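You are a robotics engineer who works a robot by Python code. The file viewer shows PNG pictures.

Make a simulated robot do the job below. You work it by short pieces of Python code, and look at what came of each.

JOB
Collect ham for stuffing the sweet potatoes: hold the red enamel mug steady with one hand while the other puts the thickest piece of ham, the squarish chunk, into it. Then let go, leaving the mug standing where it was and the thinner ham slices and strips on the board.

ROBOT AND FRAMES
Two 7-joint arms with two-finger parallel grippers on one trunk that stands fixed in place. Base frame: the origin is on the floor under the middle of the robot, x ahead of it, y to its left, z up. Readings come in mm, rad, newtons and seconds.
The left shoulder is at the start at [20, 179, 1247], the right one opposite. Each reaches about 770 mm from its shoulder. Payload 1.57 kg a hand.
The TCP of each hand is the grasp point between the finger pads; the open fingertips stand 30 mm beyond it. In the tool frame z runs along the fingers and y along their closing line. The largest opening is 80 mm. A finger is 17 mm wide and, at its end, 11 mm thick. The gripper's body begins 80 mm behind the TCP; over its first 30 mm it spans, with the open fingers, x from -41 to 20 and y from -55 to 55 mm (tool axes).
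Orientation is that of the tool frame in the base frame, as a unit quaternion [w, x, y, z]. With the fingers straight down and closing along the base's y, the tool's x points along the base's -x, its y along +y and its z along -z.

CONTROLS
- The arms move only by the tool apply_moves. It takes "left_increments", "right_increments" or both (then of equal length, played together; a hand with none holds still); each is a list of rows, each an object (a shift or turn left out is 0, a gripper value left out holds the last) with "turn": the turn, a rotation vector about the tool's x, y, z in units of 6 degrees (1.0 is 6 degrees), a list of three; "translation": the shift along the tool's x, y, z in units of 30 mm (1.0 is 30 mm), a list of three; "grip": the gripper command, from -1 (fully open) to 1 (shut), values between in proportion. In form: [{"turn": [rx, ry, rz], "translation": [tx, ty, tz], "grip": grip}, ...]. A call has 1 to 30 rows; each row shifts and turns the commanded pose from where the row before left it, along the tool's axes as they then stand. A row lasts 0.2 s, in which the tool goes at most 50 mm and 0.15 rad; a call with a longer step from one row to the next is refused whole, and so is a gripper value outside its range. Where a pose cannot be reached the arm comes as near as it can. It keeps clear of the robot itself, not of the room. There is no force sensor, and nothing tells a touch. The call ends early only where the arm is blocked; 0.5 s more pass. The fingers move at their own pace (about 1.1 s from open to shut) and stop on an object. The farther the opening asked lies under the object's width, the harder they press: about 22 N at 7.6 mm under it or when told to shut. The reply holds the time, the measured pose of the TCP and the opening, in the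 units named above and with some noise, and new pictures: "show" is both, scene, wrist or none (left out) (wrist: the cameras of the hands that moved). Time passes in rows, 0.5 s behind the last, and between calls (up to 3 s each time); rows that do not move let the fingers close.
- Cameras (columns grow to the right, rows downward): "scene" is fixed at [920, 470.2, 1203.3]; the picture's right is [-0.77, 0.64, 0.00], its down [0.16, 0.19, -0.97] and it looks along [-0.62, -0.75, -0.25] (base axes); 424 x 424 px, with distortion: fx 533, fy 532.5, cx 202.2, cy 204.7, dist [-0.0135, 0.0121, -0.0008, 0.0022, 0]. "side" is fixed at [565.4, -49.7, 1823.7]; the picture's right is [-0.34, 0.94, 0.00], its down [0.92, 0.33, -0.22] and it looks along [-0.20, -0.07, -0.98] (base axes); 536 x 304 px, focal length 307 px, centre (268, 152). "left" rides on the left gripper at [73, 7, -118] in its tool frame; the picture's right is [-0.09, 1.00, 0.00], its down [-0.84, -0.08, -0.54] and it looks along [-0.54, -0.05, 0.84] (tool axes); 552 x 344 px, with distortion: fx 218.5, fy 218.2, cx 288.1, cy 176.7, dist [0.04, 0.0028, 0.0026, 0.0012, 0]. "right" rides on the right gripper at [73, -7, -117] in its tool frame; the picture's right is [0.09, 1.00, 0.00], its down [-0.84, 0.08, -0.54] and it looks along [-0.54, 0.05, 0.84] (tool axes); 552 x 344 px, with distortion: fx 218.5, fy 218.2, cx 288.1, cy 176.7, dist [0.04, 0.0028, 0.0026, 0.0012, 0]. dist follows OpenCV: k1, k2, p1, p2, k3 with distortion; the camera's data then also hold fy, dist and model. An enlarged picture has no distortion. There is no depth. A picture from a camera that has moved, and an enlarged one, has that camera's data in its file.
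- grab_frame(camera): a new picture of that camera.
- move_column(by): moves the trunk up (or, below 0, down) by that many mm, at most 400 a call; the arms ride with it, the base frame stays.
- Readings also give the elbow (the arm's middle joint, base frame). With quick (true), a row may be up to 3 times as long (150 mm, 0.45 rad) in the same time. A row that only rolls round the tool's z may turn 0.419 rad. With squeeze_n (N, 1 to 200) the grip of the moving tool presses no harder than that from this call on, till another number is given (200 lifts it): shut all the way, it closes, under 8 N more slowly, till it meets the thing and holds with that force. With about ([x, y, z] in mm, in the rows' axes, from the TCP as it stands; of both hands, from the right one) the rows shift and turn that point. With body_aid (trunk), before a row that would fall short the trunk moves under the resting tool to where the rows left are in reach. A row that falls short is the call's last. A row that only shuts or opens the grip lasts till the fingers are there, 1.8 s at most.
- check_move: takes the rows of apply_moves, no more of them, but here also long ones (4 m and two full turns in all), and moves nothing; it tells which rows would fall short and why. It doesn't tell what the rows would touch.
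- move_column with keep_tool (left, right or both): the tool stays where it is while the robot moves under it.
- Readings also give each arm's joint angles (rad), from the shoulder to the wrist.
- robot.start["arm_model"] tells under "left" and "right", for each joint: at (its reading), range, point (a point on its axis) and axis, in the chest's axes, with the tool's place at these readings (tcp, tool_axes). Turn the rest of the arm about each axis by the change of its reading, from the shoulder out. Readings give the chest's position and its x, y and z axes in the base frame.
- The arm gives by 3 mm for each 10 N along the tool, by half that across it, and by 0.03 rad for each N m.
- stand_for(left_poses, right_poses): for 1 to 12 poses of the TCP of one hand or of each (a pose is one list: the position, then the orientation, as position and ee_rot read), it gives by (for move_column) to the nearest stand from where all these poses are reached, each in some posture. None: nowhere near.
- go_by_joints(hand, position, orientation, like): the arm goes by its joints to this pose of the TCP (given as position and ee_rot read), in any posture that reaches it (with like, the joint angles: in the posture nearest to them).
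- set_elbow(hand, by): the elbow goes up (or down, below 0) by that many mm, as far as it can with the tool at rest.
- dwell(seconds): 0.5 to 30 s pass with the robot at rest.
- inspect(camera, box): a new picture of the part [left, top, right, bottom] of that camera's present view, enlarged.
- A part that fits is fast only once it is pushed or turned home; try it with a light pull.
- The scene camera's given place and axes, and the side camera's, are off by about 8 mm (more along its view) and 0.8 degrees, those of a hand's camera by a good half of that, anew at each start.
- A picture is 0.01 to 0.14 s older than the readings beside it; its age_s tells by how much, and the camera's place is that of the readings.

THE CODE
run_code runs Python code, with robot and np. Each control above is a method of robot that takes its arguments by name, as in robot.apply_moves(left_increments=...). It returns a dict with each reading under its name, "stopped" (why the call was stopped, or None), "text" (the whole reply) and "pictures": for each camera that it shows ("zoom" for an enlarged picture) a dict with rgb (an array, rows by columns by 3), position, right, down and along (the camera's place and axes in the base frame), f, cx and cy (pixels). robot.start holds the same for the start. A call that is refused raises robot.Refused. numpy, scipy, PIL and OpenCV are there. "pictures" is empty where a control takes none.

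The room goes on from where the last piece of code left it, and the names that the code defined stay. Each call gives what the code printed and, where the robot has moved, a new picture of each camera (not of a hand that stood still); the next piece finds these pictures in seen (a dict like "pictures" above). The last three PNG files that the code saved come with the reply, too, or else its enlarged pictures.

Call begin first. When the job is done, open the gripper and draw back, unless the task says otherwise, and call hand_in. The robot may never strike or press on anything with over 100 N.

Request:
begin()

```text
The code runs in /workdir/runs/start0.
time: 0.0
left_position: [393.1, 78.0, 1209.8]
left_ee_rot: [0.0, 0.0, 1.0, 0.0]
left_grip_width: 79.8
left_joint angles: [1.789, 0.511, -1.269, 1.641, -1.337, 1.957, -1.937]
left_elbow: [279.1, 298.4, 1314.5]
right_position: [395.9, -304.9, 1220.6]
right_ee_rot: [0.0, 0.001, 1.0, 0.001]
right_grip_width: 80.2
right_joint angles: [1.93, 1.033, -1.436, 1.566, -1.374, 2.011, -2.553]
right_elbow: [178.4, -417.1, 1311.6]
trunk travel left (down, up): [-300.0, 270.0]
chest position: [-0.1, 0.0, 1246.4]
chest axes: [[1.0, 0.0, 0.0], [0.0, 1.0, 0.0], [0.0, 0.0, 1.0]]
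at 0 s; pictures: scene, right, left, side
```

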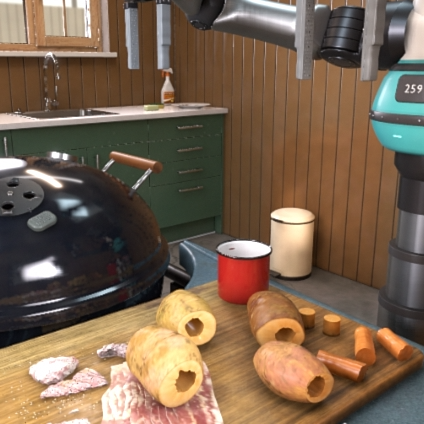

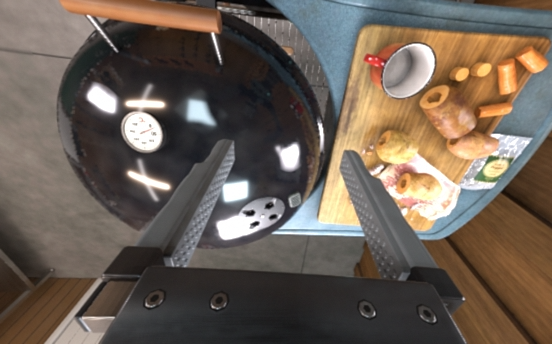

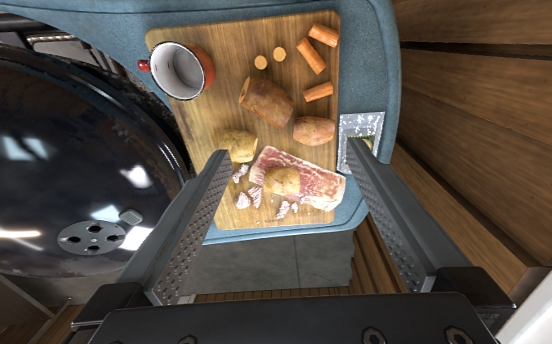

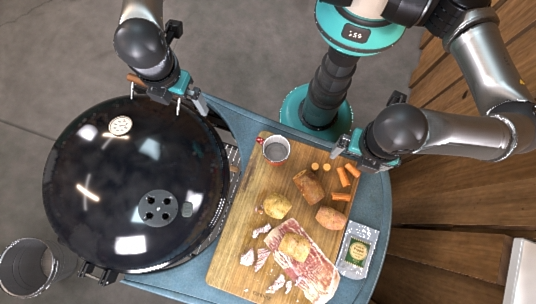

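```python
from PIL import Image
import cv2, json
print(robot.start.keys())
for k,v in robot.start['pictures'].items():
    print(k,{a:b for a,b in v.items() if a!='rgb'})
print(robot.start['arm_model'])
def save(p,name,s=1):
    im=Image.fromarray(p['rgb'] if isinstance(p,dict) else p)
    if s!=1: im=im.resize((int(im.width*s),int(im.height*s)),Image.LANCZOS)
    im.save(name)
z1=robot.inspect(camera='side',box=[200,120,380,304]);save(z1['pictures']['zoom'],'a.png')
z2=robot.inspect(camera='scene',box=[10,310,170,424]);save(z2['pictures']['zoom'],'b.png')
z3=robot.inspect(camera='left',box=[210,130,350,240]);save(z3['pictures']['zoom'],'c.png')
print({a:b for a,b in z3['pictures']['zoom'].items() if a!='rgb'},z3['pictures']['zoom']['rgb'].shape)
```

```text
dict_keys(['stopped', 'text', 'time', 'left_position', 'left_ee_rot', 'left_grip_width', 'left_joint angles', 'left_elbow', 'right_position', 'right_ee_rot', 'right_grip_width', 'right_joint angles', 'right_elbow', 'trunk travel left (down, up)', 'chest position', 'chest axes', 'pictures', 'arm_model'])
scene {'position': array([ 920. ,  470.2, 1203.3]), 'right': array([-0.7704,  0.6376,  0.    ]), 'down': array([ 0.1589,  0.192 , -0.9684]), 'along': array([-0.6175, -0.7461, -0.2492]), 'f': 533.0, 'cx': 202.2, 'cy': 204.7, 'fy': 532.5, 'dist': array([-0.0135,  0.0121, -0.0008,  0.0022,  0.    ]), 'model': 'radial', 'age_s': 0.071}
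right {'position': array([ 322.3, -310.6, 1337.8]), 'right': array([-9.250e-02,  9.957e-01,  5.000e-04]), 'down': array([0.8376, 0.0775, 0.5408]), 'along': array([ 0.5384,  0.0504, -0.8412]), 'f': 218.5, 'cx': 288.1, 'cy': 176.7, 'fy': 218.2, 'dist': array([0.04  , 0.0028, 0.0026, 0.0012, 0.    ]), 'model': 'radial', 'age_s': 0.043}
left {'position': array([ 319.1,   82.9, 1327. ]), 'right': array([ 9.100e-02,  9.959e-01, -8.000e-04]), 'down': array([ 0.8374, -0.076 ,  0.5412]), 'along': array([ 0.5389, -0.0499, -0.8409]), 'f': 218.5, 'cx': 288.1, 'cy': 176.7, 'fy': 218.2, 'dist': array([0.04  , 0.0028, 0.0026, 0.0012, 0.    ]), 'model': 'radial', 'age_s': 0.045}
side {'position': array([ 565.4,  -49.7, 1823.7]), 'right': array([-0.335 ,  0.9422,  0.    ]), 'down': array([ 0.9199,  0.3271, -0.2162]), 'along': array([-0.2037, -0.0724, -0.9763]), 'f': 306.7, 'cx': 268.0, 'cy': 152.0, 'age_s': 0.105}
{'left': {'at': [1.78826, 0.51156, -1.26955, 1.64043, -1.33622, 1.95704, -1.93697], 'range': [[-1.15192, 2.96706], [-0.40143, 2.56563], [-2.56563, 2.56563], [0.03491, 2.51327], [-2.86234, 2.86234], [-2.00713, 2.00713], [-3.00197, 3.00197]], 'point': [[20.0, 113.2, 0.0], [20.0, 179.2, 0.0], [94.4, 222.0, 16.4], [279.0, 298.2, 65.8], [332.5, 236.0, 104.3], [393.2, 78.0, 173.1], [393.2, 78.0, 118.1]], 'axis': [[0.0, -1.0, 0.0], [-0.2157, 0.0, 0.9765], [-0.8514, -0.4896, -0.1881], [0.3478, -0.2587, -0.9012], [-0.3323, 0.8648, -0.3765], [0.9335, 0.3585, -0.0004], [0.0005, -0.0001, 1.0]], 'slides': [False, False, False, False, False, False, False], 'tcp': [393.1, 78.0, -36.9], 'tool_axes': [[-1.0, -0.0005, 0.0005], [-0.0005, 1.0, 0.0001], [-0.0005, 0.0001, -1.0]]}, 'right': {'at': [1.92964, 1.03393, -1.43676, 1.56521, -1.37375, 2.00992, -2.55377], 'range': [[-1.15192, 2.96706], [-0.40143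, 2.56563], [-2.56563, 2.56563], [0.03491, 2.51327], [-2.86234, 2.86234], [-2.00713, 2.00713], [-3.00197, 3.00197]], 'point': [[20.0, -113.2, 0.0], [20.0, -179.2, 0.0], [61.8, -254.3, 15.7], [180.7, -415.1, 64.3], [258.9, -396.3, 105.9], [396.6, -304.5, 183.6], [396.6, -304.5, 128.6]], 'axis': [[0.0, -1.0, 0.0], [0.3512, 0.0, -0.9363], [0.4789, -0.8593, 0.1796], [-0.4556, -0.0684, 0.8876], [0.7531, 0.5021, 0.4252], [-0.5547, 0.8321, 0.0], [0.0, 0.0, -1.0]], 'slides': [False, False, False, False, False, False, False], 'tcp': [396.6, -304.6, -26.4], 'tool_axes': [[-1.0, -0.0001, 0.0], [-0.0001, 1.0, 0.0], [0.0, 0.0, -1.0]]}}
{'position': array([ 319.1,   82.9, 1327. ]), 'right': array([ 9.100e-02,  9.959e-01, -8.000e-04]), 'down': array([ 0.8374, -0.076 ,  0.5412]), 'along': array([ 0.5389, -0.0499, -0.8409]), 'f': 689.9, 'cx': 301.4, 'cy': 147.6, 'age_s': 0.045} (347, 552, 3)
at 0 s; pictures: a.png, b.png, c.png
```

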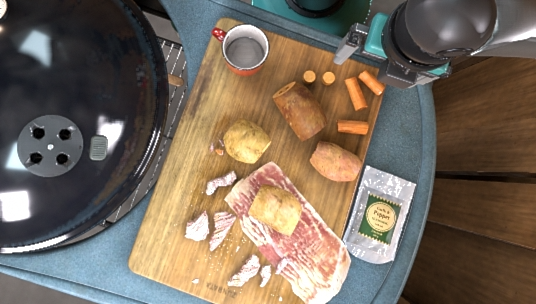

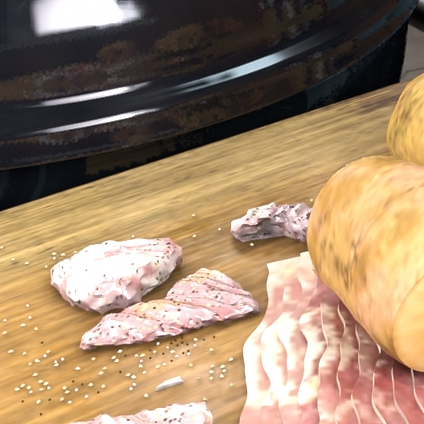

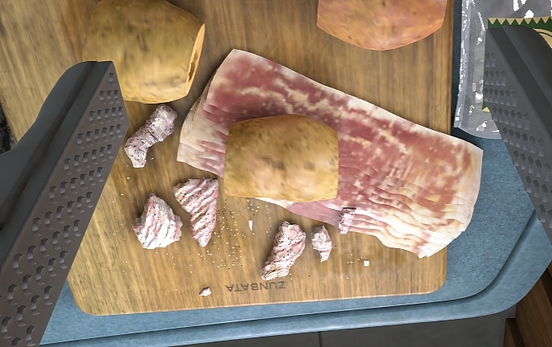

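```python
from scipy.spatial.transform import Rotation as Rot
def ray(p,u,v):
    if 'dist' in p and p['dist'] is not None:
        K=np.array([[p['f'],0,p['cx']],[0,p.get('fy',p['f']),p['cy']],[0,0,1.]])
        x,y=cv2.undistortPoints(np.array([[[u,v]]],float),K,np.array(p['dist'],float))[0,0]
    else:
        x=(u-p['cx'])/p['f'];y=(v-p['cy'])/p['f']
    d=np.array(p['along'])+x*np.array(p['right'])+y*np.array(p['down'])
    return np.array(p['position'],float),d/np.linalg.norm(d)
def onz(p,u,v,z):
    o,d=ray(p,u,v);return o+d*(z-o[2])/d[2]
def tri(obs):
    A=np.zeros((3,3));b=np.zeros(3);rs=[ray(*o) for o in obs]
    for o,d in rs:
        M=np.eye(3)-np.outer(d,d);A+=M;b+=M@o
    X=np.linalg.solve(A,b)
    return X,[float(np.linalg.norm(np.cross(X-o,d))) for o,d in rs]
def proj(p,X):
    X=np.array(X,float)-p['position']
    c=np.array([X@p['right'],X@p['down'],X@p['along']])
    if 'dist' in p and p['dist'] is not None:
        K=np.array([[p['f'],0,p['cx']],[0,p.get('fy',p['f']),p['cy']],[0,0,1.]])
        return cv2.projectPoints(c[None],np.zeros(3),np.zeros(3),K,np.array(p['dist'],float))[0][0,0]
    return np.array([p['cx']+p['f']*c[0]/c[2],p['cy']+p['f']*c[1]/c[2]])
def zoom(cam,box,name=None,s=1):
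    p=robot.inspect(camera=cam,box=box)['pictures']['zoom']
    if name: save(p,name,s)
    return p
np.set_printoptions(precision=3,suppress=True)
A=z1['pictures']['zoom'];B=z2['pictures']['zoom'];C=z3['pictures']['zoom']
print('chunk',tri([(A,197,227),(B,115,270),(C,157,221)]))
print('crumb',tri([(A,196,281),(C,205,291)]))
print('strip',tri([(A,223,228),(B,180,310),(C,201,208)]))
P0=robot.start['pictures']
print('mug rim',tri([(P0['side'],276,148.5),(P0['scene'],243.5,249),(P0['left'],178,71),(P0['right'],408,70)]))
D=zoom('side',[230,190,320,300],'a.png',2)
E=zoom('scene',[205,230,285,310],'b.png',2)
F=zoom('right',[340,120,450,220],'c.png',2)
```

```text
chunk (array([691.953, -77.179, 852.866]), [5.02958650625908, 5.6604507984062264, 3.7879561520988405])
crumb (array([774.947, -46.034, 854.866]), [4.276669629477047, 4.276669629477116])
strip (array([680.385, -34.073, 851.064]), [8.057780700754925, 6.491766741698075, 4.348696512687794])
mug rim (array([ 356.48 , -102.551,  923.138]), [5.795944726693823, 3.78681771621426, 3.2809596844213087, 2.204089105221207])
at 0 s; pictures: a.png, b.png, c.png
```

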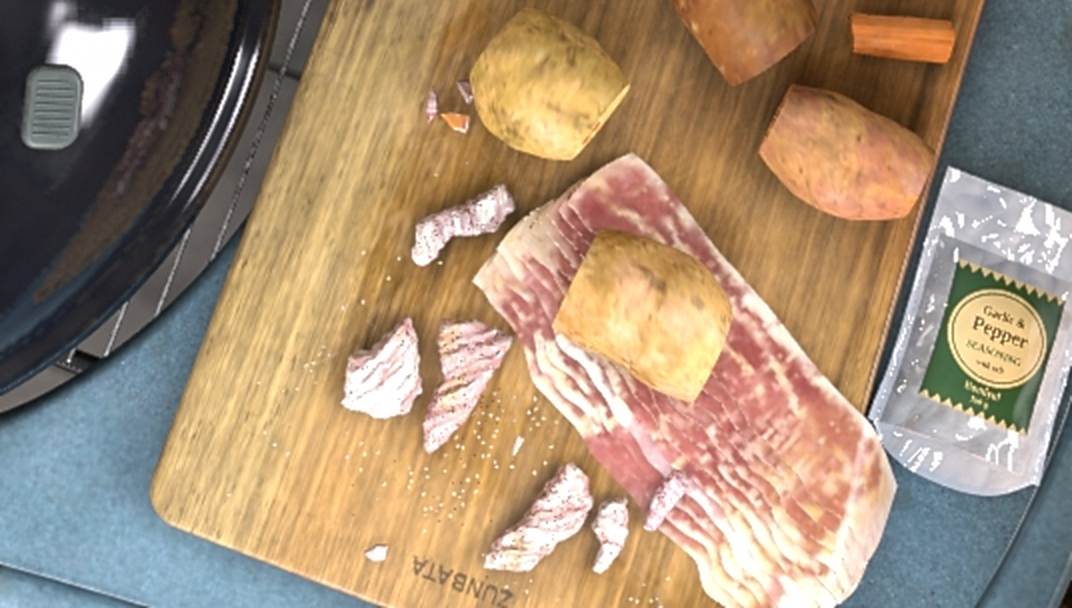

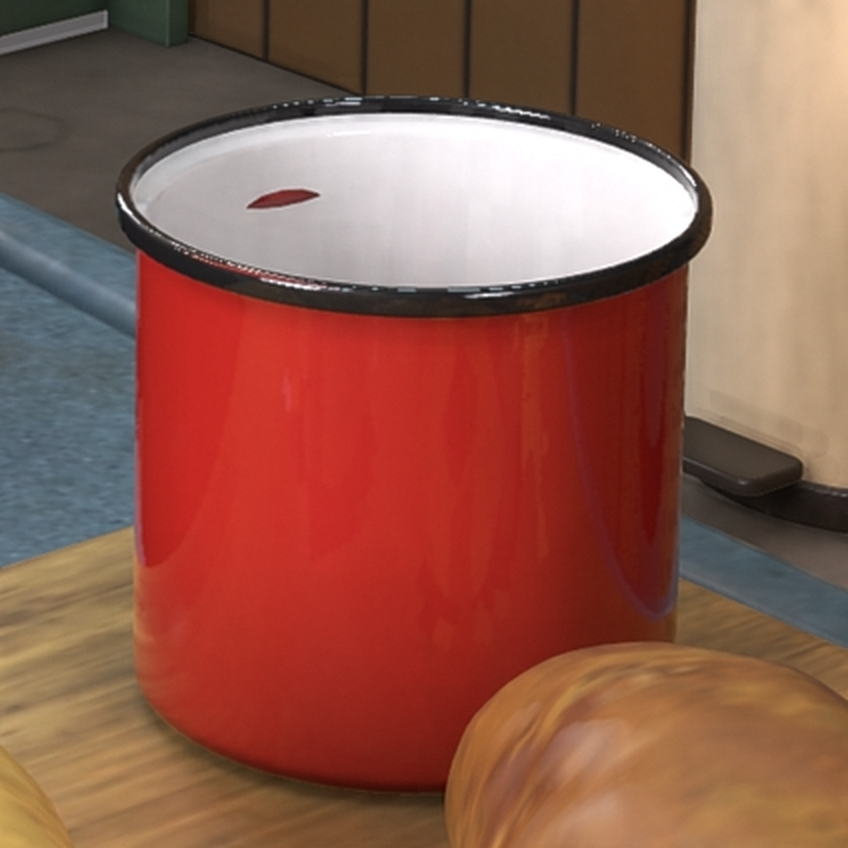

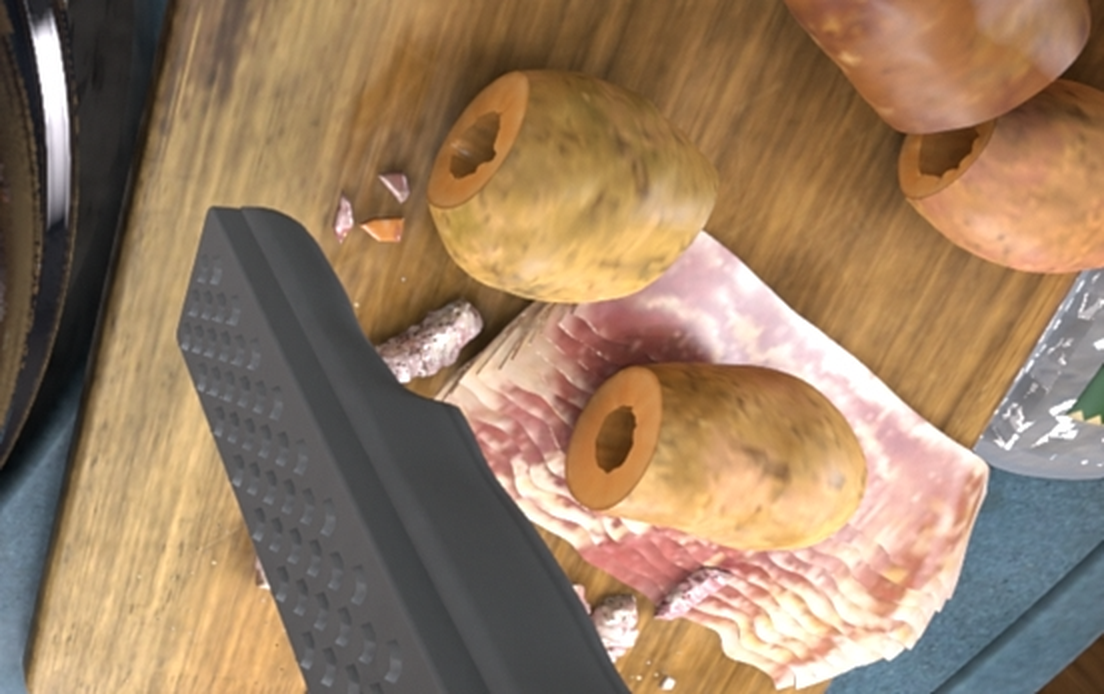

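```python
AM=robot.start['arm_model']
def fk(hand,q,chest=1246.4,allp=False):
    m=AM[hand];T=np.eye(4);pts=[]
    for i in range(7):
        a=np.array(m['axis'][i]);a=a/np.linalg.norm(a);p=np.array(m['point'][i])
        pts.append(T[:3,:3]@p+T[:3,3]+[0,0,chest])
        R=Rot.from_rotvec(a*(q[i]-m['at'][i])).as_matrix()
        M=np.eye(4);M[:3,:3]=R;M[:3,3]=p-R@p;T=T@M
    pos=T[:3,:3]@np.array(m['tcp'])+T[:3,3]+[0,0,chest]
    R=T[:3,:3]@np.array(m['tool_axes']).T
    return (pos,R,np.array(pts)) if allp else (pos,R)
for j4 in [0.035,0.1,0.2,0.3,0.5,0.8]:
    q=list(AM['left']['at']);q[3]=j4
    p,R,pts=fk('left',q,allp=True);print(j4,np.linalg.norm(pts[5]-pts[1]))
for n,(u,v) in dict(c1=(408,318),c2=(422,388),c3=(405,413),c4=(380,418),c5=(343,402),c6=(350,357),c7=(372,349),s1=(440,322),s2=(438,385),s3=(424,430),s4=(430,451),s5=(512,338),k1=(420,264),k2=(510,200)).items():
    print(n,onz(D,u/2,v/2,850))
print('potY',tri([(D,548/2,85/2),(F,575/2,185/2),(P0['scene'],186,317)]))
print('potB',tri([(D,645/2,312/2),(F,720/2,455/2),(P0['scene'],165,365)]))
print('vent',tri([(P0['side'],157,209),(P0['right'],263,212),(P0['left'],91,238),(P0['scene'],10,194)]))
print('thermo',tri([(P0['side'],120,125),(P0['right'],142,131)]))
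print('grill handle end',tri([(P0['scene'],160,167),(P0['right'],219,21)]))
print('grill handle end',tri([(P0['side'],128,77),(P0['scene'],111,156),(P0['right'],89,1)]))
print('mug handle',tri([(P0['side'],259.5,140),(P0['right'],368,59),(P0['left'],141,66)]))
for uv in [(230,170),(225,200),(210,235),(215,130),(190,105),(137,95),(43,185),(137,274)]:
    print(uv,onz(P0['side'],*uv,880))
G=zoom('right',[355,35,445,105],'a.png',2)
H=zoom('left',[130,30,230,110],'b.png',2)
I=zoom('side',[215,110,305,175],'c.png',2)
```

```text
0.035 560.8331731945103
0.1 562.0603207271049
0.2 562.7906548288914
0.3 562.1165077596678
0.5 556.5650649786389
0.8 537.8607971595795
c1 [659.152 -68.554 850.   ]
c2 [690.937 -48.701 850.   ]
c3 [706.168 -52.969 850.   ]
c4 [713.137 -64.885 850.   ]
c5 [712.158 -86.757 850.   ]
c6 [689.002 -91.41  850.   ]
c7 [681.046 -81.52  850.   ]
s1 [655.233 -51.239 850.   ]
s2 [686.55  -41.006 850.   ]
s3 [710.914 -40.224 850.   ]
s4 [719.92  -33.466 850.   ]
s5 [649.896 -11.117 850.   ]
k1 [630.027 -72.201 850.   ]
k2 [580.827 -36.717 850.   ]
potY (array([516.172, -42.256, 878.508]), [4.408379340069457, 3.949436923065337, 6.306377505264949])
potB (array([612.819,  45.334, 884.735]), [4.776032034769583, 3.495842374318155, 6.990379111226977])
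vent (array([ 632.126, -336.831, 1009.689]), [6.196161331845527, 9.634624682983059, 6.929944774814908, 7.410227084340038])
thermo (array([ 462.517, -514.693, 1023.656]), [0.3726504301330418, 0.3726504301327721])
grill handle end (array([ 316.02 , -393.768, 1011.007]), [1.1571218990190568, 1.1571218990191576])
grill handle end (array([ 323.274, -554.164, 1010.295]), [7.294304046138578, 9.437180014996384, 15.355893174537997])
mug handle (array([ 344.722, -164.79 ,  904.45 ]), [9.43315629401314, 4.586101889193457, 5.906130455595381])
(230, 170) [ 462.15  -211.859  880.   ]
(225, 200) [ 553.476 -192.923  880.   ]
(210, 235) [ 664.436 -197.49   880.   ]
(215, 130) [ 357.372 -303.781  880.   ]
(190, 105) [ 305.782 -412.051  880.   ]
(137, 95) [ 331.95  -589.668  880.   ]
(43, 185) [ 698.558 -737.409  880.   ]
(137, 274) [ 836.622 -355.938  880.   ]
at 0 s; pictures: a.png, b.png, c.png
```

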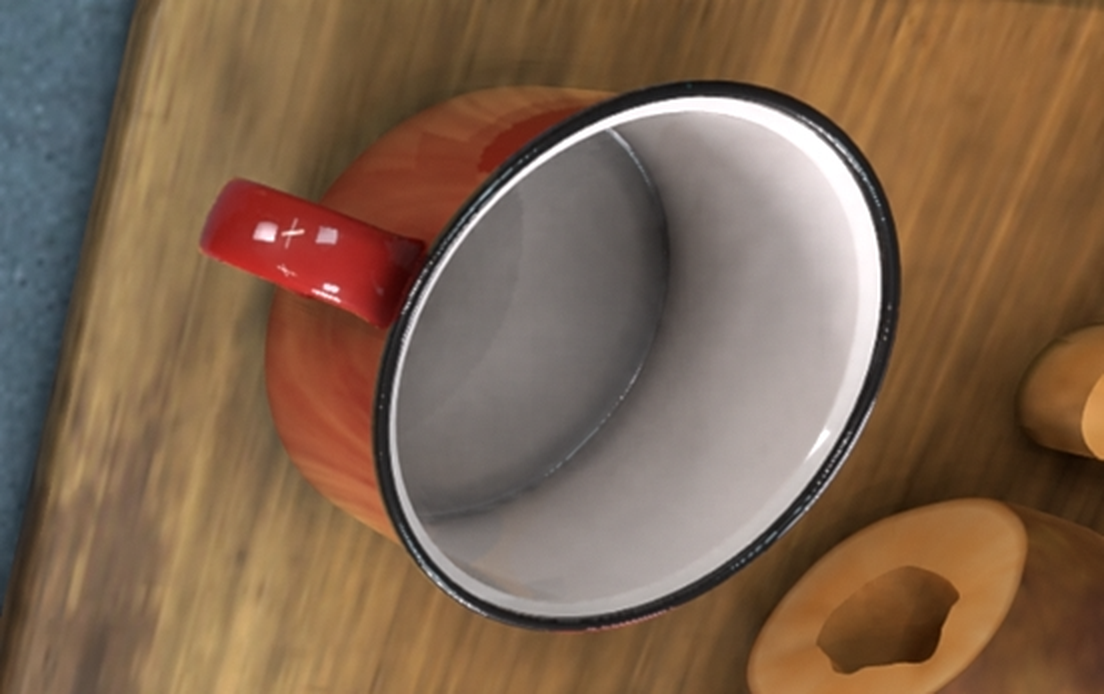

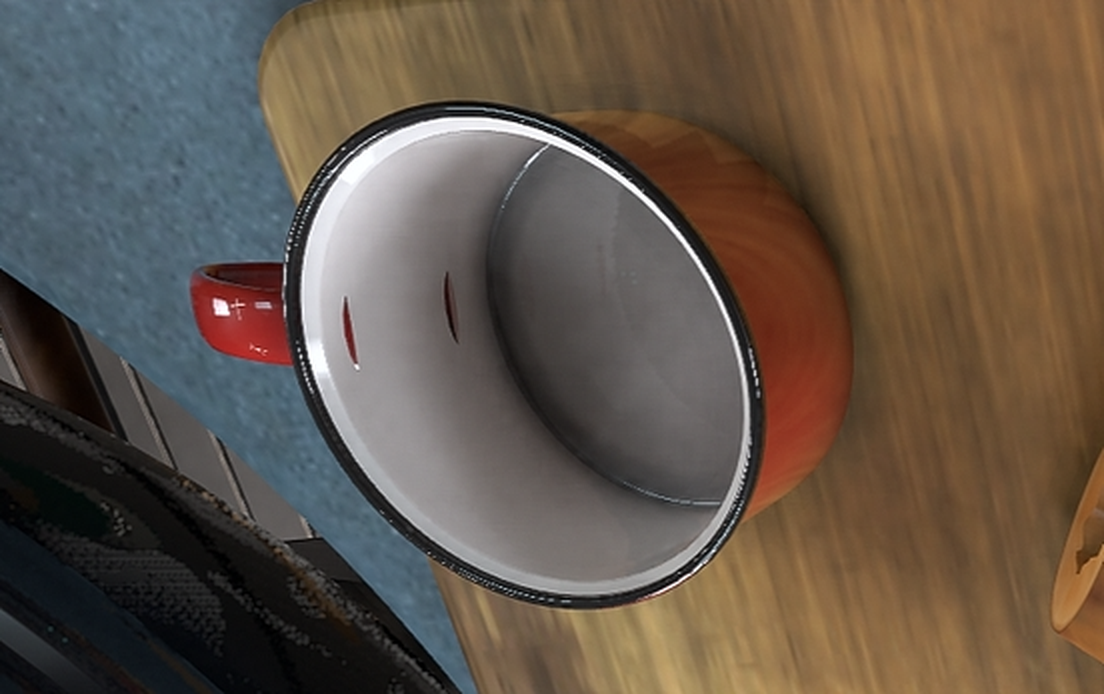

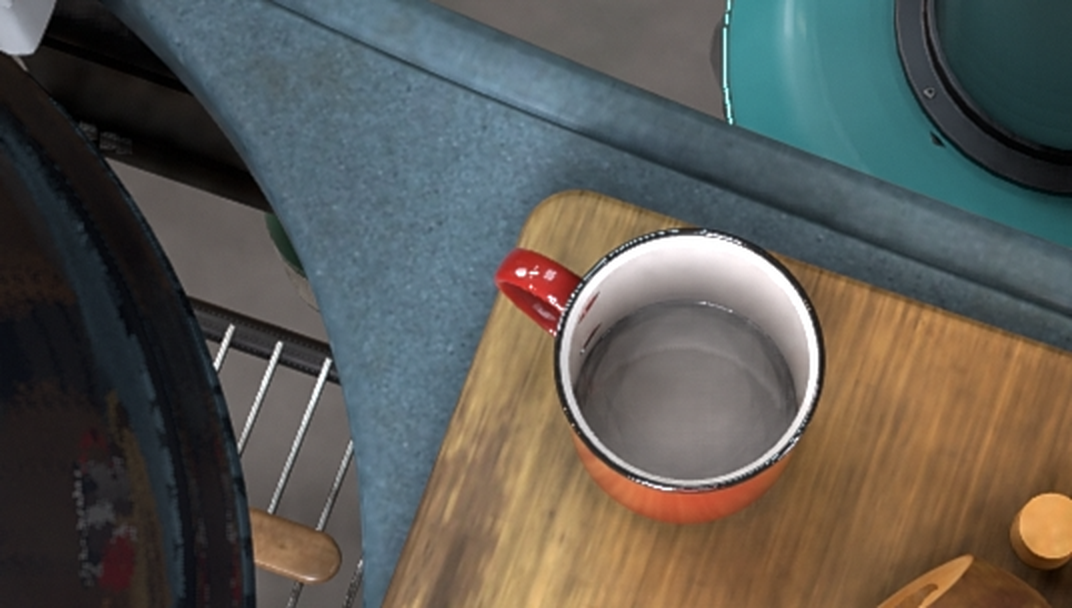

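```python
from scipy.optimize import least_squares
def q2R(q): return Rot.from_quat([q[1],q[2],q[3],q[0]]).as_matrix()
def R2q(R):
    x,y,z,w=Rot.from_matrix(R).as_quat();return [float(w),float(x),float(y),float(z)]
def ori(az,tilt,roll=0):
    # fingers lean toward azimuth az by tilt from straight down; roll 0: camera on top (outer side)
    a=np.radians(az);t=np.radians(tilt)
    h=np.array([np.cos(a),np.sin(a),0]);z=h*np.sin(t)+np.array([0,0,-np.cos(t)])
    x=h*np.cos(t)+np.array([0,0,np.sin(t)]);y=np.cross(z,x)
    return np.array([x,y,z]).T@Rot.from_euler('z',roll,degrees=True).as_matrix()
def ik(hand,pos,R,chest,q0,w=0.5):
    lo,hi=np.array(AM[hand]['range']).T
    q0=np.clip(q0,lo+.02,hi-.02)
    def f(q):
        p,RR=fk(hand,q,chest)
        return np.r_[p-pos,200*Rot.from_matrix(R.T@RR).as_rotvec(),w*(q-q0)]
    r=least_squares(f,q0,bounds=(lo+.01,hi-.01))
    return r.x,np.linalg.norm(r.fun[:6])
qL=np.array(AM['left']['at']);qR=np.array(AM['right']['at'])
for ch in [1020,1080]:
  for t in [42,45,48,51]:
    R=ori(-20,t);tip=np.array([693,-71,853.]);pos=tip-18*R[:,2]
    q,e=ik('left',pos,R,ch,np.array([1.5,0.,-1.2,0.5,0,0.8,1.2]))
    print(ch,t,q,round(e,1),fk('left',q,ch,True)[2][3], robot.stand_for(left_poses=[list(map(float,pos))+R2q(R)])['text'] if ch==1020 else '')
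for ch in [1020,1080,1150,1246]:
    R=ori(79,35);pos=np.array([345,-165,900.])-18*R[:,2]
    q,e=ik('right',pos,R,ch,np.array([1.0,1.,-1.2,1.8,0,0.8,0]))
    print('R',ch,q,round(e,1),fk('right',q,ch,True)[2][[3,5]].ravel())
    R=ori(-70,15);pos=np.array([356,-102,900.])
    q,e=ik('left',pos,R,ch,np.array([1.5,0.3,-1.2,1.5,-1,1.2,1.2]))
    print('L',ch,q,round(e,1),fk('left',q,ch,True)[2][[3,5]].ravel())
```

```text
1020 42 [ 1.635 -0.28  -2.196  0.203 -1.017  0.775  0.133] 2.1 [ 294.032   76.831 1020.842] by: None
1020 45 [ 1.718 -0.176 -2.25   0.495 -1.119  0.632  0.346] 0.0 [ 302.357  106.553 1043.89 ] by: None
1020 48 [ 1.769 -0.135 -2.323  0.65  -1.193  0.515  0.509] 0.0 [ 303.949  119.488 1057.164] by: None
1020 51 [ 1.813 -0.126 -2.419  0.757 -1.264  0.404  0.678] 0.0 [ 303.252  124.105 1068.032] by: None
1080 42 [ 1.522 -0.279 -2.225  0.202 -1.052  0.662  0.152] 4.5 [ 292.509   77.355 1049.338] 
1080 45 [ 1.571 -0.22  -2.278  0.378 -1.118  0.561  0.302] 0.0 [ 299.477   94.793 1061.505] 
1080 48 [ 1.635 -0.173 -2.381  0.565 -1.209  0.432  0.518] 0.0 [ 304.212  109.973 1077.768] 
1080 51 [ 1.685 -0.173 -2.515  0.674 -1.285  0.312  0.732] 0.0 [ 304.736  112.822 1089.679] 
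R 1020 [ 1.359  1.322 -1.085  2.101 -1.132  1.329 -0.594] 0.0 [ 116.671 -455.264 1012.786  320.145 -293.392 1086.766]
L 1020 [ 1.736  0.221 -1.471  1.761 -1.472  1.425  0.337] 0.0 [ 305.83   215.568 1070.506  337.364  -50.897 1102.833]
R 1080 [ 1.227  1.352 -1.163  2.131 -1.228  1.176 -0.672] 0.0 [ 107.172 -457.837 1060.742  320.146 -293.393 1086.767]
L 1080 [ 1.654  0.229 -1.583  1.801 -1.582  1.313  0.361] 0.0 [ 308.985  217.872 1103.756  337.365  -50.897 1102.833]
R 1150 [ 1.103  1.341 -1.279  2.104 -1.336  1.004 -0.759] 0.0 [ 106.527 -456.556 1115.438  320.147 -293.393 1086.767]
L 1150 [ 1.557  0.219 -1.715  1.79  -1.713  1.185  0.379] 0.0 [ 310.197  215.147 1141.891  337.366  -50.896 1102.833]
R 1246 [ 0.982  1.253 -1.452  1.965 -1.429  0.784 -0.891] 0.0 [ 119.815 -447.023 1183.424  320.147 -293.393 1086.767]
L 1246 [ 1.409  0.173 -1.878  1.674 -1.874  1.014  0.379] 0.0 [ 306.272  202.806 1190.644  337.366  -50.897 1102.834]
at 0 s; pictures: scene, side
```

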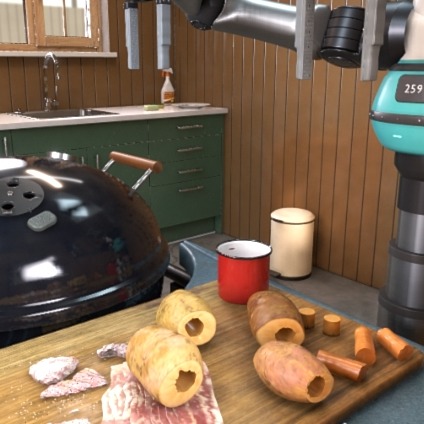

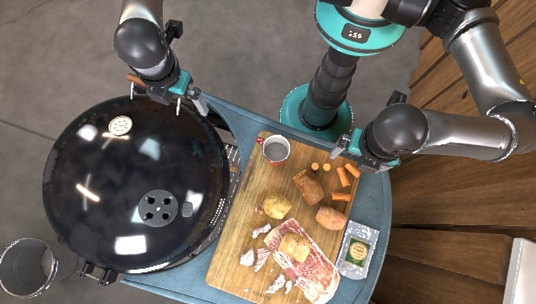

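```python
def pose(pos,R): return list(map(float,pos))+R2q(R)
for hand,az in [('left',-20),('right',9)]:
  for t in [35,40,45,50,55,60,65,70]:
    R=ori(az,t);tip=np.array([693,-71,853.]);pos=tip-18*R[:,2]
    print(hand,t,robot.stand_for(**{hand+'_poses':[pose(pos,R)]})['text'])
def rows_to(p0,R0,p1,R1,n=None,step=25.,rstep=0.10,grip=None):
    p0=np.array(p0,float);p1=np.array(p1,float)
    rv=Rot.from_matrix(R0.T@R1).as_rotvec()
    if n is None: n=max(1,int(np.ceil(max(np.linalg.norm(p1-p0)/step,np.linalg.norm(rv)/rstep))))
    rows=[];R=R0.copy()
    for i in range(n):
        r={'translation':list(map(float,R.T@(p1-p0)/n/30)),'turn':list(map(float,np.degrees(rv)/n/6))}
        if grip is not None: r['grip']=grip
        rows.append(r);R=R@Rot.from_rotvec(rv/n).as_matrix()
    return rows
S=robot.start
R=ori(-20,50);pos=tip-18*R[:,2]
print(robot.check_move(left_increments=rows_to(S['left_position'],q2R(S['left_ee_rot']),pos,R,n=10))['text'])
```

```text
left 35 by: None
left 40 by: None
left 45 by: None
left 50 by: None
left 55 by: -300.0
left 60 by: -300.0
left 65 by: -300.0
left 70 by: -300.0
right 35 by: None
right 40 by: None
right 45 by: -200.0
right 50 by: -200.0
right 55 by: -200.0
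right 60 by: -300.0
right 65 by: -300.0
right 70 by: -300.0
left hand would fall short: row 10 (row 10: the arm is stretched; short by 40.0 mm and 0.227 rad; the last pose is in reach with the trunk moved by -100.0 mm; with body_aid the robot looks for a place from which the rows are in reach)
at 0 s; pictures: scene, side
```

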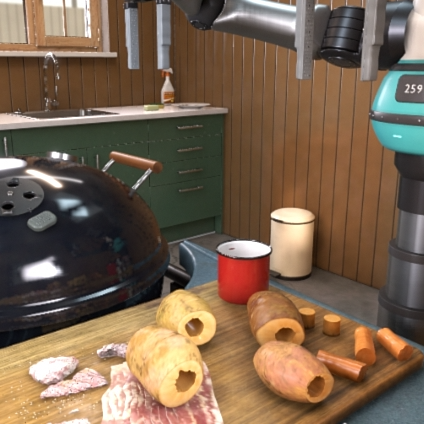

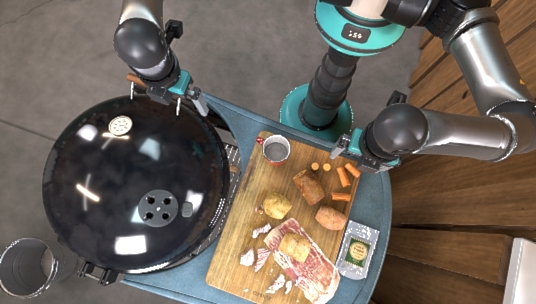

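```python
ST={}
def upd(r):
    for k,v in r.items():
        if k not in('pictures','text'): ST[k]=v
    return r
upd(robot.start)
def cur(h): return np.array(ST[h+'_position'],float),q2R(ST[h+'_ee_rot'])
def rep(h):
    p,R=cur(h);print(h,p,'z',R[:,2],'y',R[:,1],'grip',ST[h+'_grip_width'],'q',np.array(ST[h+'_joint angles']),'elb',ST[h+'_elbow'],'chest',ST['chest position'][2],'stop',ST['stopped'])
def go(h,p1,R1=None,step=25.,rstep=0.1,grip=None,check=True,**kw):
    p0,R0=cur(h)
    if R1 is None: R1=R0
    rows=rows_to(p0,R0,p1,R1,step=step,rstep=rstep,grip=grip)
    for i in range(0,len(rows),30):
        a={h+'_increments':rows[i:i+30]}
        if check:
            t=robot.check_move(**a)['text']
            if 'short' in t: print('CHECK',t);return None
        r=upd(robot.apply_moves(**a,**kw))
        if r['stopped']: print(r['text']);break
    rep(h);return r
go('right',[330,-215,1200],ori(79,35))
go('left',[540,10,1200],ori(-20,48))
```

```text
right [ 329.9 -214.3 1199.8] z [ 0.109  0.558 -0.823] y [ 0.982 -0.189  0.001] grip 80.2 q [ 2.073  1.4   -1.667  2.007 -0.922  1.431 -0.7  ] elb [89.3, -462.3, 1282.2] chest 1246.3 stop None
left [ 539.6    8.8 1199.6] z [ 0.698 -0.252 -0.67 ] y [-0.339 -0.941  0.   ] grip 79.8 q [ 1.719  0.534 -1.449  1.752 -2.07   1.22   0.958] elb [281.0, 300.8, 1290.6] chest 1247.8 stop None
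at 11 s; pictures: scene, right, left, side
```

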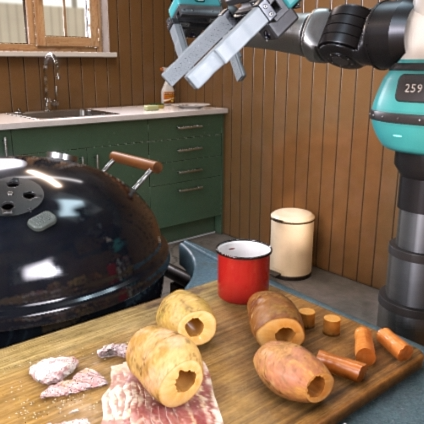

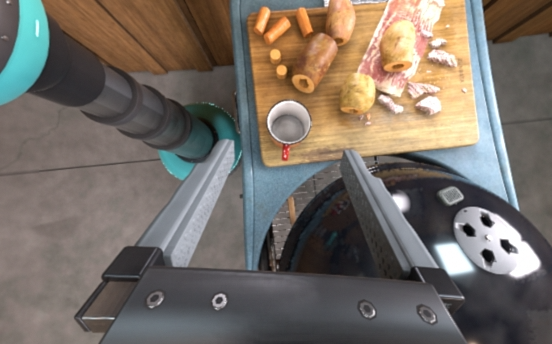

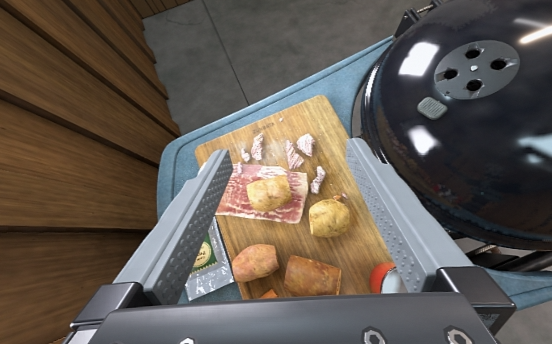

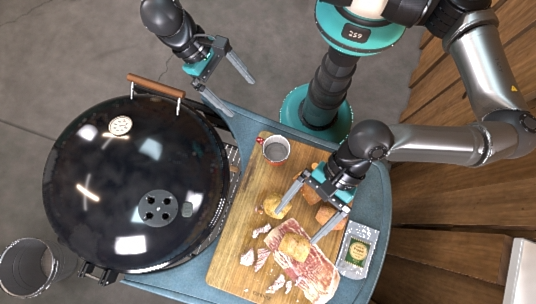

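```python
V1=dict(seen)
upd(robot.move_column(by=-180));rep('left');rep('right')
go('left',[630,-45,980],ori(-20,48))
L2=robot.grab_frame(camera='left')['pictures']['left']
u,v=proj(L2,[690,-65,850]);print(u,v)
Lz2=zoom('left',[int(u-80),int(v-50),int(u+80),int(v+50)],'a.png',2)
R2=robot.grab_frame(camera='right')['pictures']['right']
u,v=proj(R2,[352,-125,915]);print(u,v)
Rz2=zoom('right',[int(u-120),max(0,int(v-75)),int(u+120),max(0,int(v-75))+150],'b.png',2)
```

```text
left [ 539.6    9.4 1021.2] z [ 0.698 -0.251 -0.67 ] y [-0.341 -0.94  -0.003] grip 79.8 q [ 1.731  0.538 -1.461  1.756 -2.063  1.211  0.96 ] elb [281.7, 303.0, 1110.7] chest 1068.1 stop None
right [ 329.9 -215.2 1020.2] z [ 0.106  0.559 -0.822] y [ 0.983 -0.185  0.001] grip 80.2 q [ 2.072  1.403 -1.672  2.009 -0.923  1.426 -0.705] elb [88.1, -462.0, 1099.5] chest 1068.1 stop None
left [630.4 -44.5 979.2] z [ 0.697 -0.257 -0.67 ] y [-0.344 -0.939  0.002] grip 79.8 q [ 1.635  0.213 -1.489  1.182 -2.082  1.018  0.749] elb [308.9, 213.1, 1086.7] chest 1068.0 stop None
289.39052887248806 154.90304703608106
294.1084821380528 96.8192291433905
at 15 s; pictures: scene, right, left, side, a.png, b.png
```

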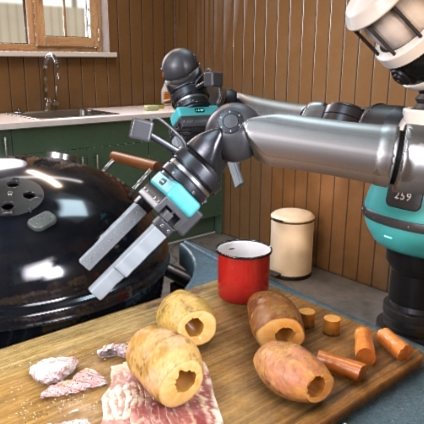

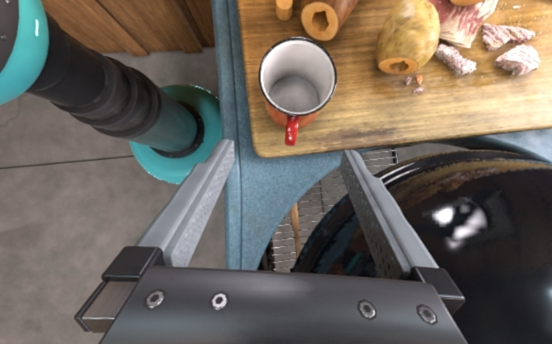

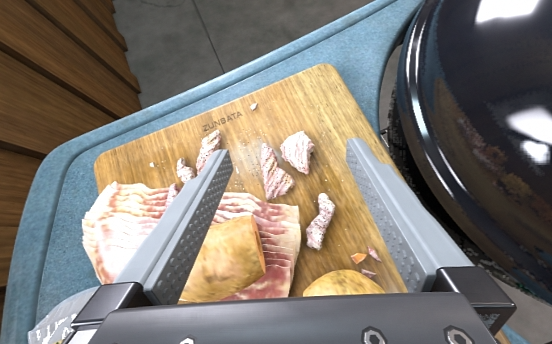

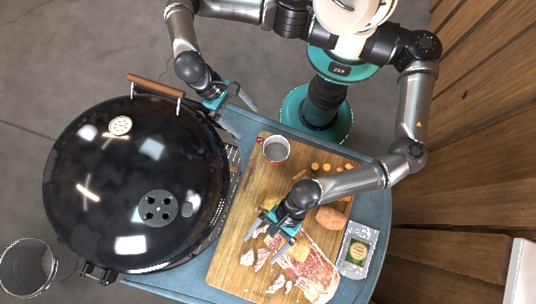

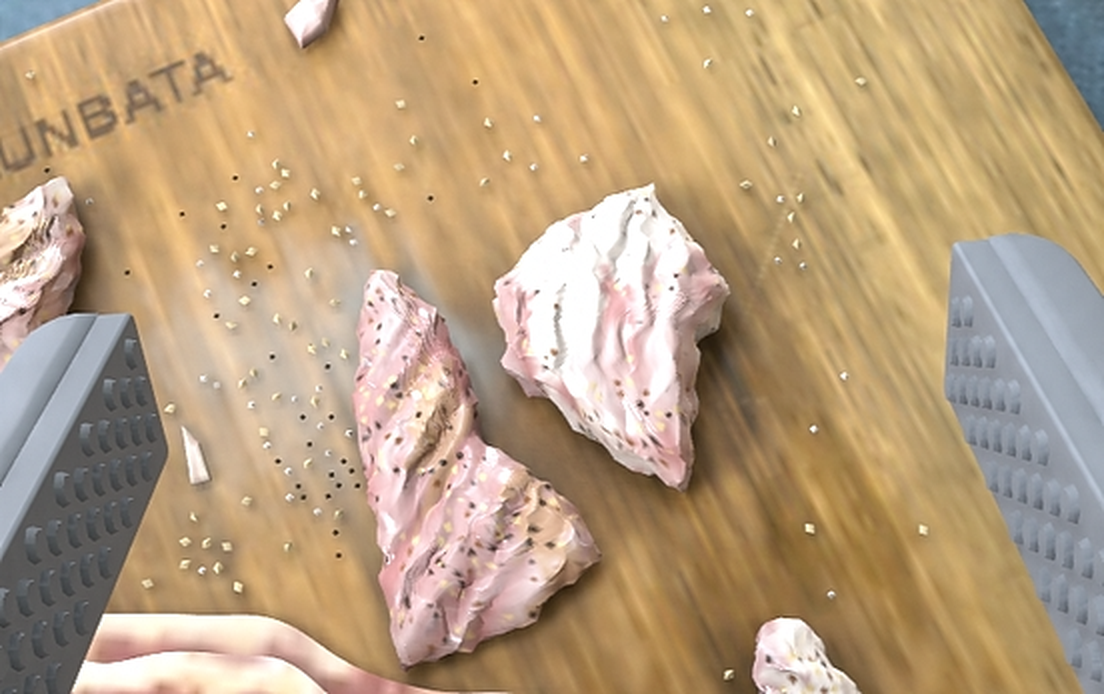

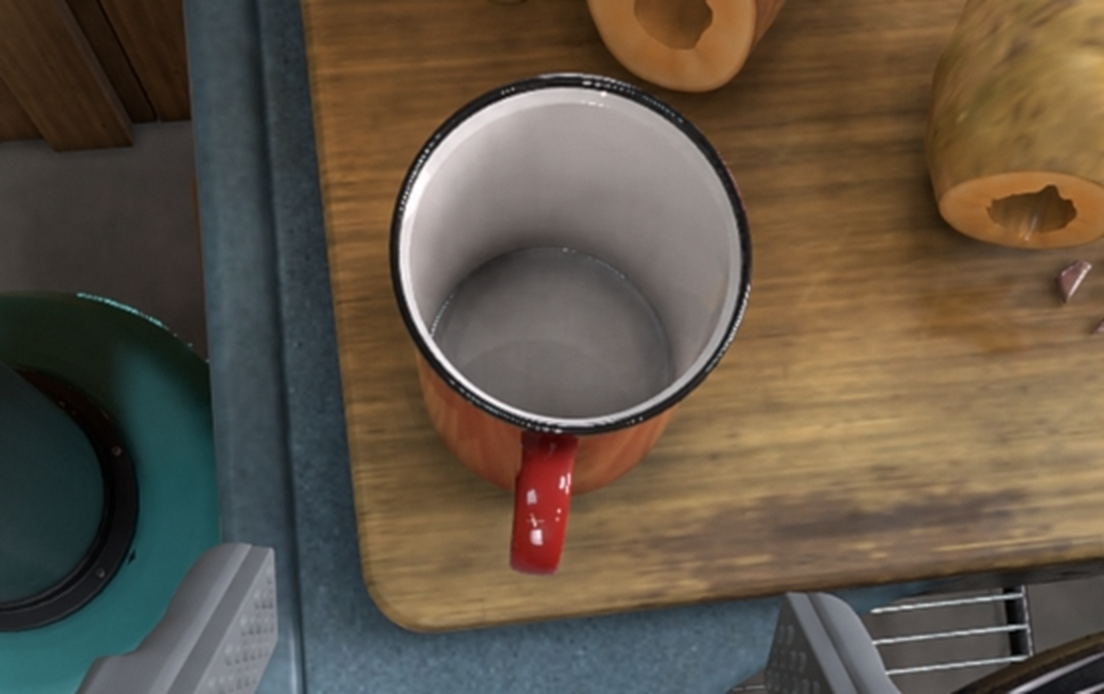

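```python
go('left',[672,-64,925],ori(-20,48))
L3=robot.grab_frame(camera='left')['pictures']['left']
u,v=proj(L3,[690,-65,850]);print(u,v)
Lz3=zoom('left',[int(u-100),int(v-62),int(u+100),int(v+63)],'a.png',2)
Sz3=zoom('scene',[10,310,130,424],'b.png',2)
def match(p1,p2,ratio=0.75):
    s=cv2.SIFT_create(contrastThreshold=0.01)
    g=[cv2.resize(cv2.cvtColor(p['rgb'],cv2.COLOR_RGB2GRAY),None,fx=2,fy=2,interpolation=cv2.INTER_CUBIC) for p in (p1,p2)]
    k1,d1=s.detectAndCompute(g[0],None);k2,d2=s.detectAndCompute(g[1],None)
    out=[]
    for a,b in cv2.BFMatcher().knnMatch(d1,d2,k=2):
        if a.distance<ratio*b.distance:
            u1=(np.array(k1[a.queryIdx].pt)+.5)/2-.5;u2=(np.array(k2[a.trainIdx].pt)+.5)/2-.5
            X,e=tri([(p1,*u1),(p2,*u2)]);out.append(np.r_[X,e[0],u2])
    return np.array(out)
M=match(Lz2,Lz3);M=M[(M[:,3]<1.5)&(abs(M[:,2]-850)<40)]
import matplotlib;matplotlib.use('Agg');import matplotlib.pyplot as plt
plt.figure(figsize=(11,7));plt.imshow(Lz3['rgb'])
for m in M[::max(1,len(M)//90)]: plt.text(m[4],m[5],'%.0f'%(m[2]-800),color='b',fontsize=8)
plt.tight_layout();plt.savefig('c.png');plt.close();print(len(M),np.median(M[:,3]))
```

```text
left [671.  -64.8 925.3] z [ 0.698 -0.258 -0.668] y [-0.343 -0.939  0.005] grip 79.8 q [ 1.538  0.01  -1.494  0.777 -2.056  0.846  0.565] elb [309.6, 152.8, 1058.3] chest 1068.0 stop None
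284.08738145446364 178.9506838748445
Traceback (most recent call last):
  File "code8", line 18, in <module>
    import matplotlib;matplotlib.use('Agg');import matplotlib.pyplot as plt
    ^^^^^^^^^^^^^^^^^
ModuleNotFoundError: No module named 'matplotlib'
at 16 s; pictures: scene, left, side, a.png, b.png
```

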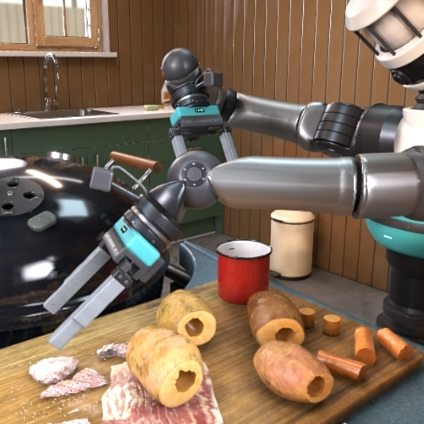

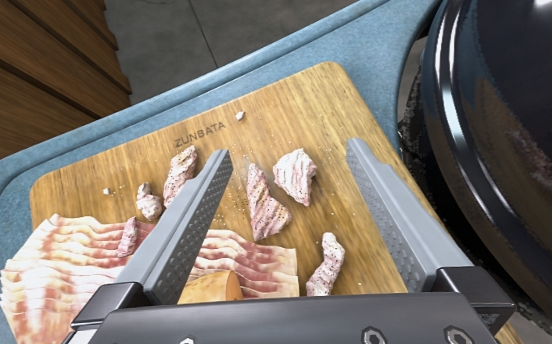

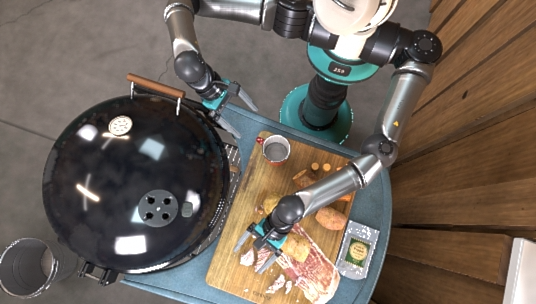

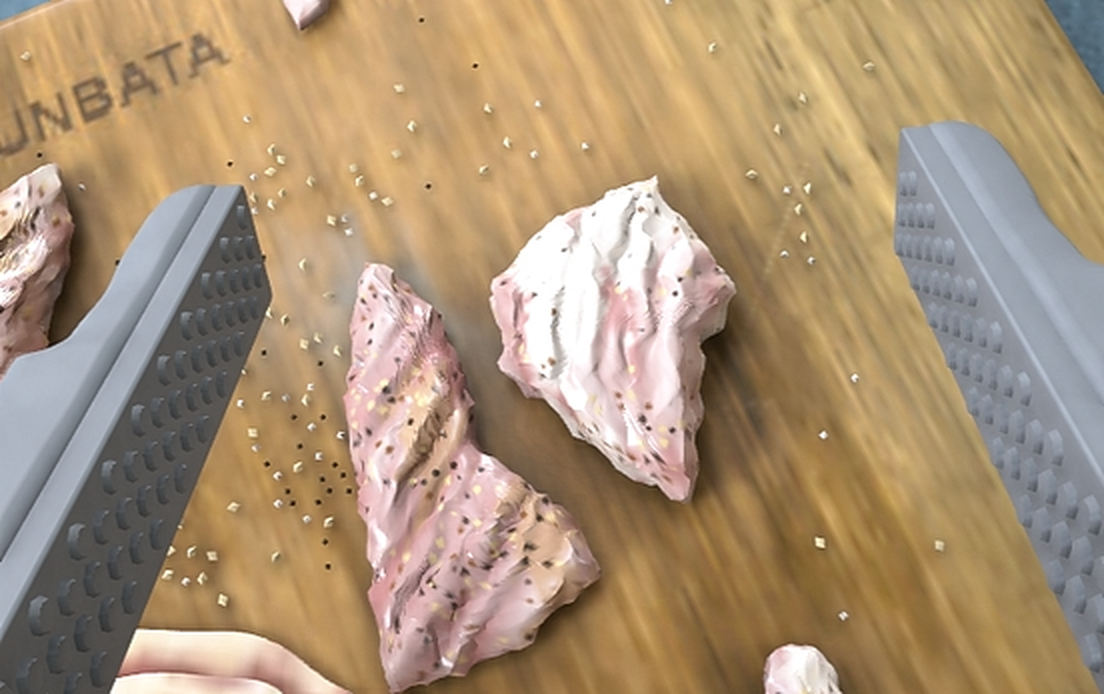

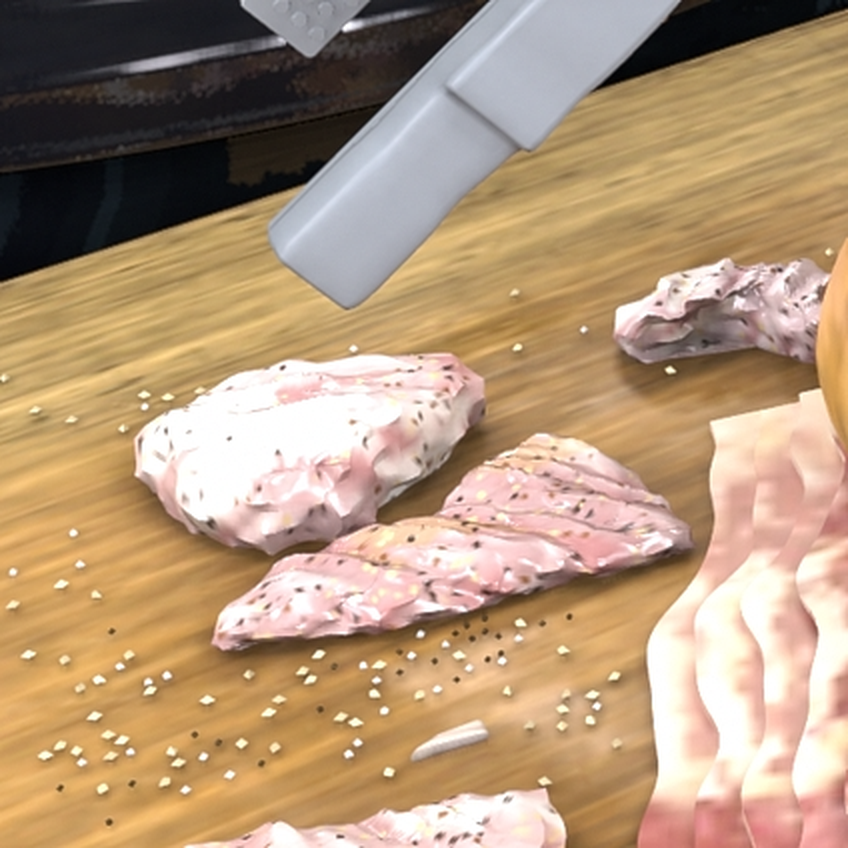

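```python
Rg=ori(-20,48)
def look(h,X,w=100,name=None):
    p=robot.grab_frame(camera=h)['pictures'][h]
    u,v=proj(p,X);hh=w*0.625
    u=np.clip(u,w,552-w);v=np.clip(v,hh,344-hh)
    return zoom(h,[int(u-w),int(v-hh),int(u+w),int(v+hh)],name,2)
go('left',np.array([660,-62,945])+25*Rg[:,1],Rg);robot.dwell(seconds=0.5)
La=look('left',[690,-65,850],90)
go('left',np.array([660,-62,945])-30*Rg[:,1],Rg);robot.dwell(seconds=0.5)
Lb=look('left',[690,-65,850],90)
M=match(La,Lb);M=M[(M[:,3]<2)&(abs(M[:,2]-850)<40)]
def annot(p,M,name,off=800):
    im=cv2.resize(p['rgb'],None,fx=2,fy=2,interpolation=cv2.INTER_CUBIC).copy();used=[]
    for m in M:
        if all(np.hypot(*(m[4:6]-u))>13 for u in used):
            used.append(m[4:6]);cv2.circle(im,(int(m[4]*2),int(m[5]*2)),2,(255,0,0),-1);cv2.putText(im,'%.0f'%(m[2]-off),(int(m[4]*2),int(m[5]*2)),0,0.45,(0,0,255),1,cv2.LINE_AA)
    save(im,name)
annot(Lb,M,'a.png');print(len(M),np.median(M[:,3]))
M2=match(Lz3,Lb);M2=M2[(M2[:,3]<2)&(abs(M2[:,2]-850)<40)];annot(Lb,M2,'b.png')
```

```text
left [651.4 -86.1 945.4] z [ 0.7   -0.255 -0.667] y [-0.341 -0.94   0.001] grip 79.8 q [ 1.576  0.017 -1.506  0.895 -2.098  0.92   0.686] elb [309.9, 156.5, 1069.3] chest 1068.0 stop None
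left [669.9 -33.2 943.7] z [ 0.698 -0.25  -0.671] y [-0.342 -0.94  -0.006] grip 79.8 q [ 1.566  0.119 -1.48   0.89  -2.035  0.89   0.55 ] elb [309.9, 186.6, 1067.4] chest 1068.0 stop None
718 0.1182994649385136
at 19 s; pictures: scene, left, side, a.png, b.png
```

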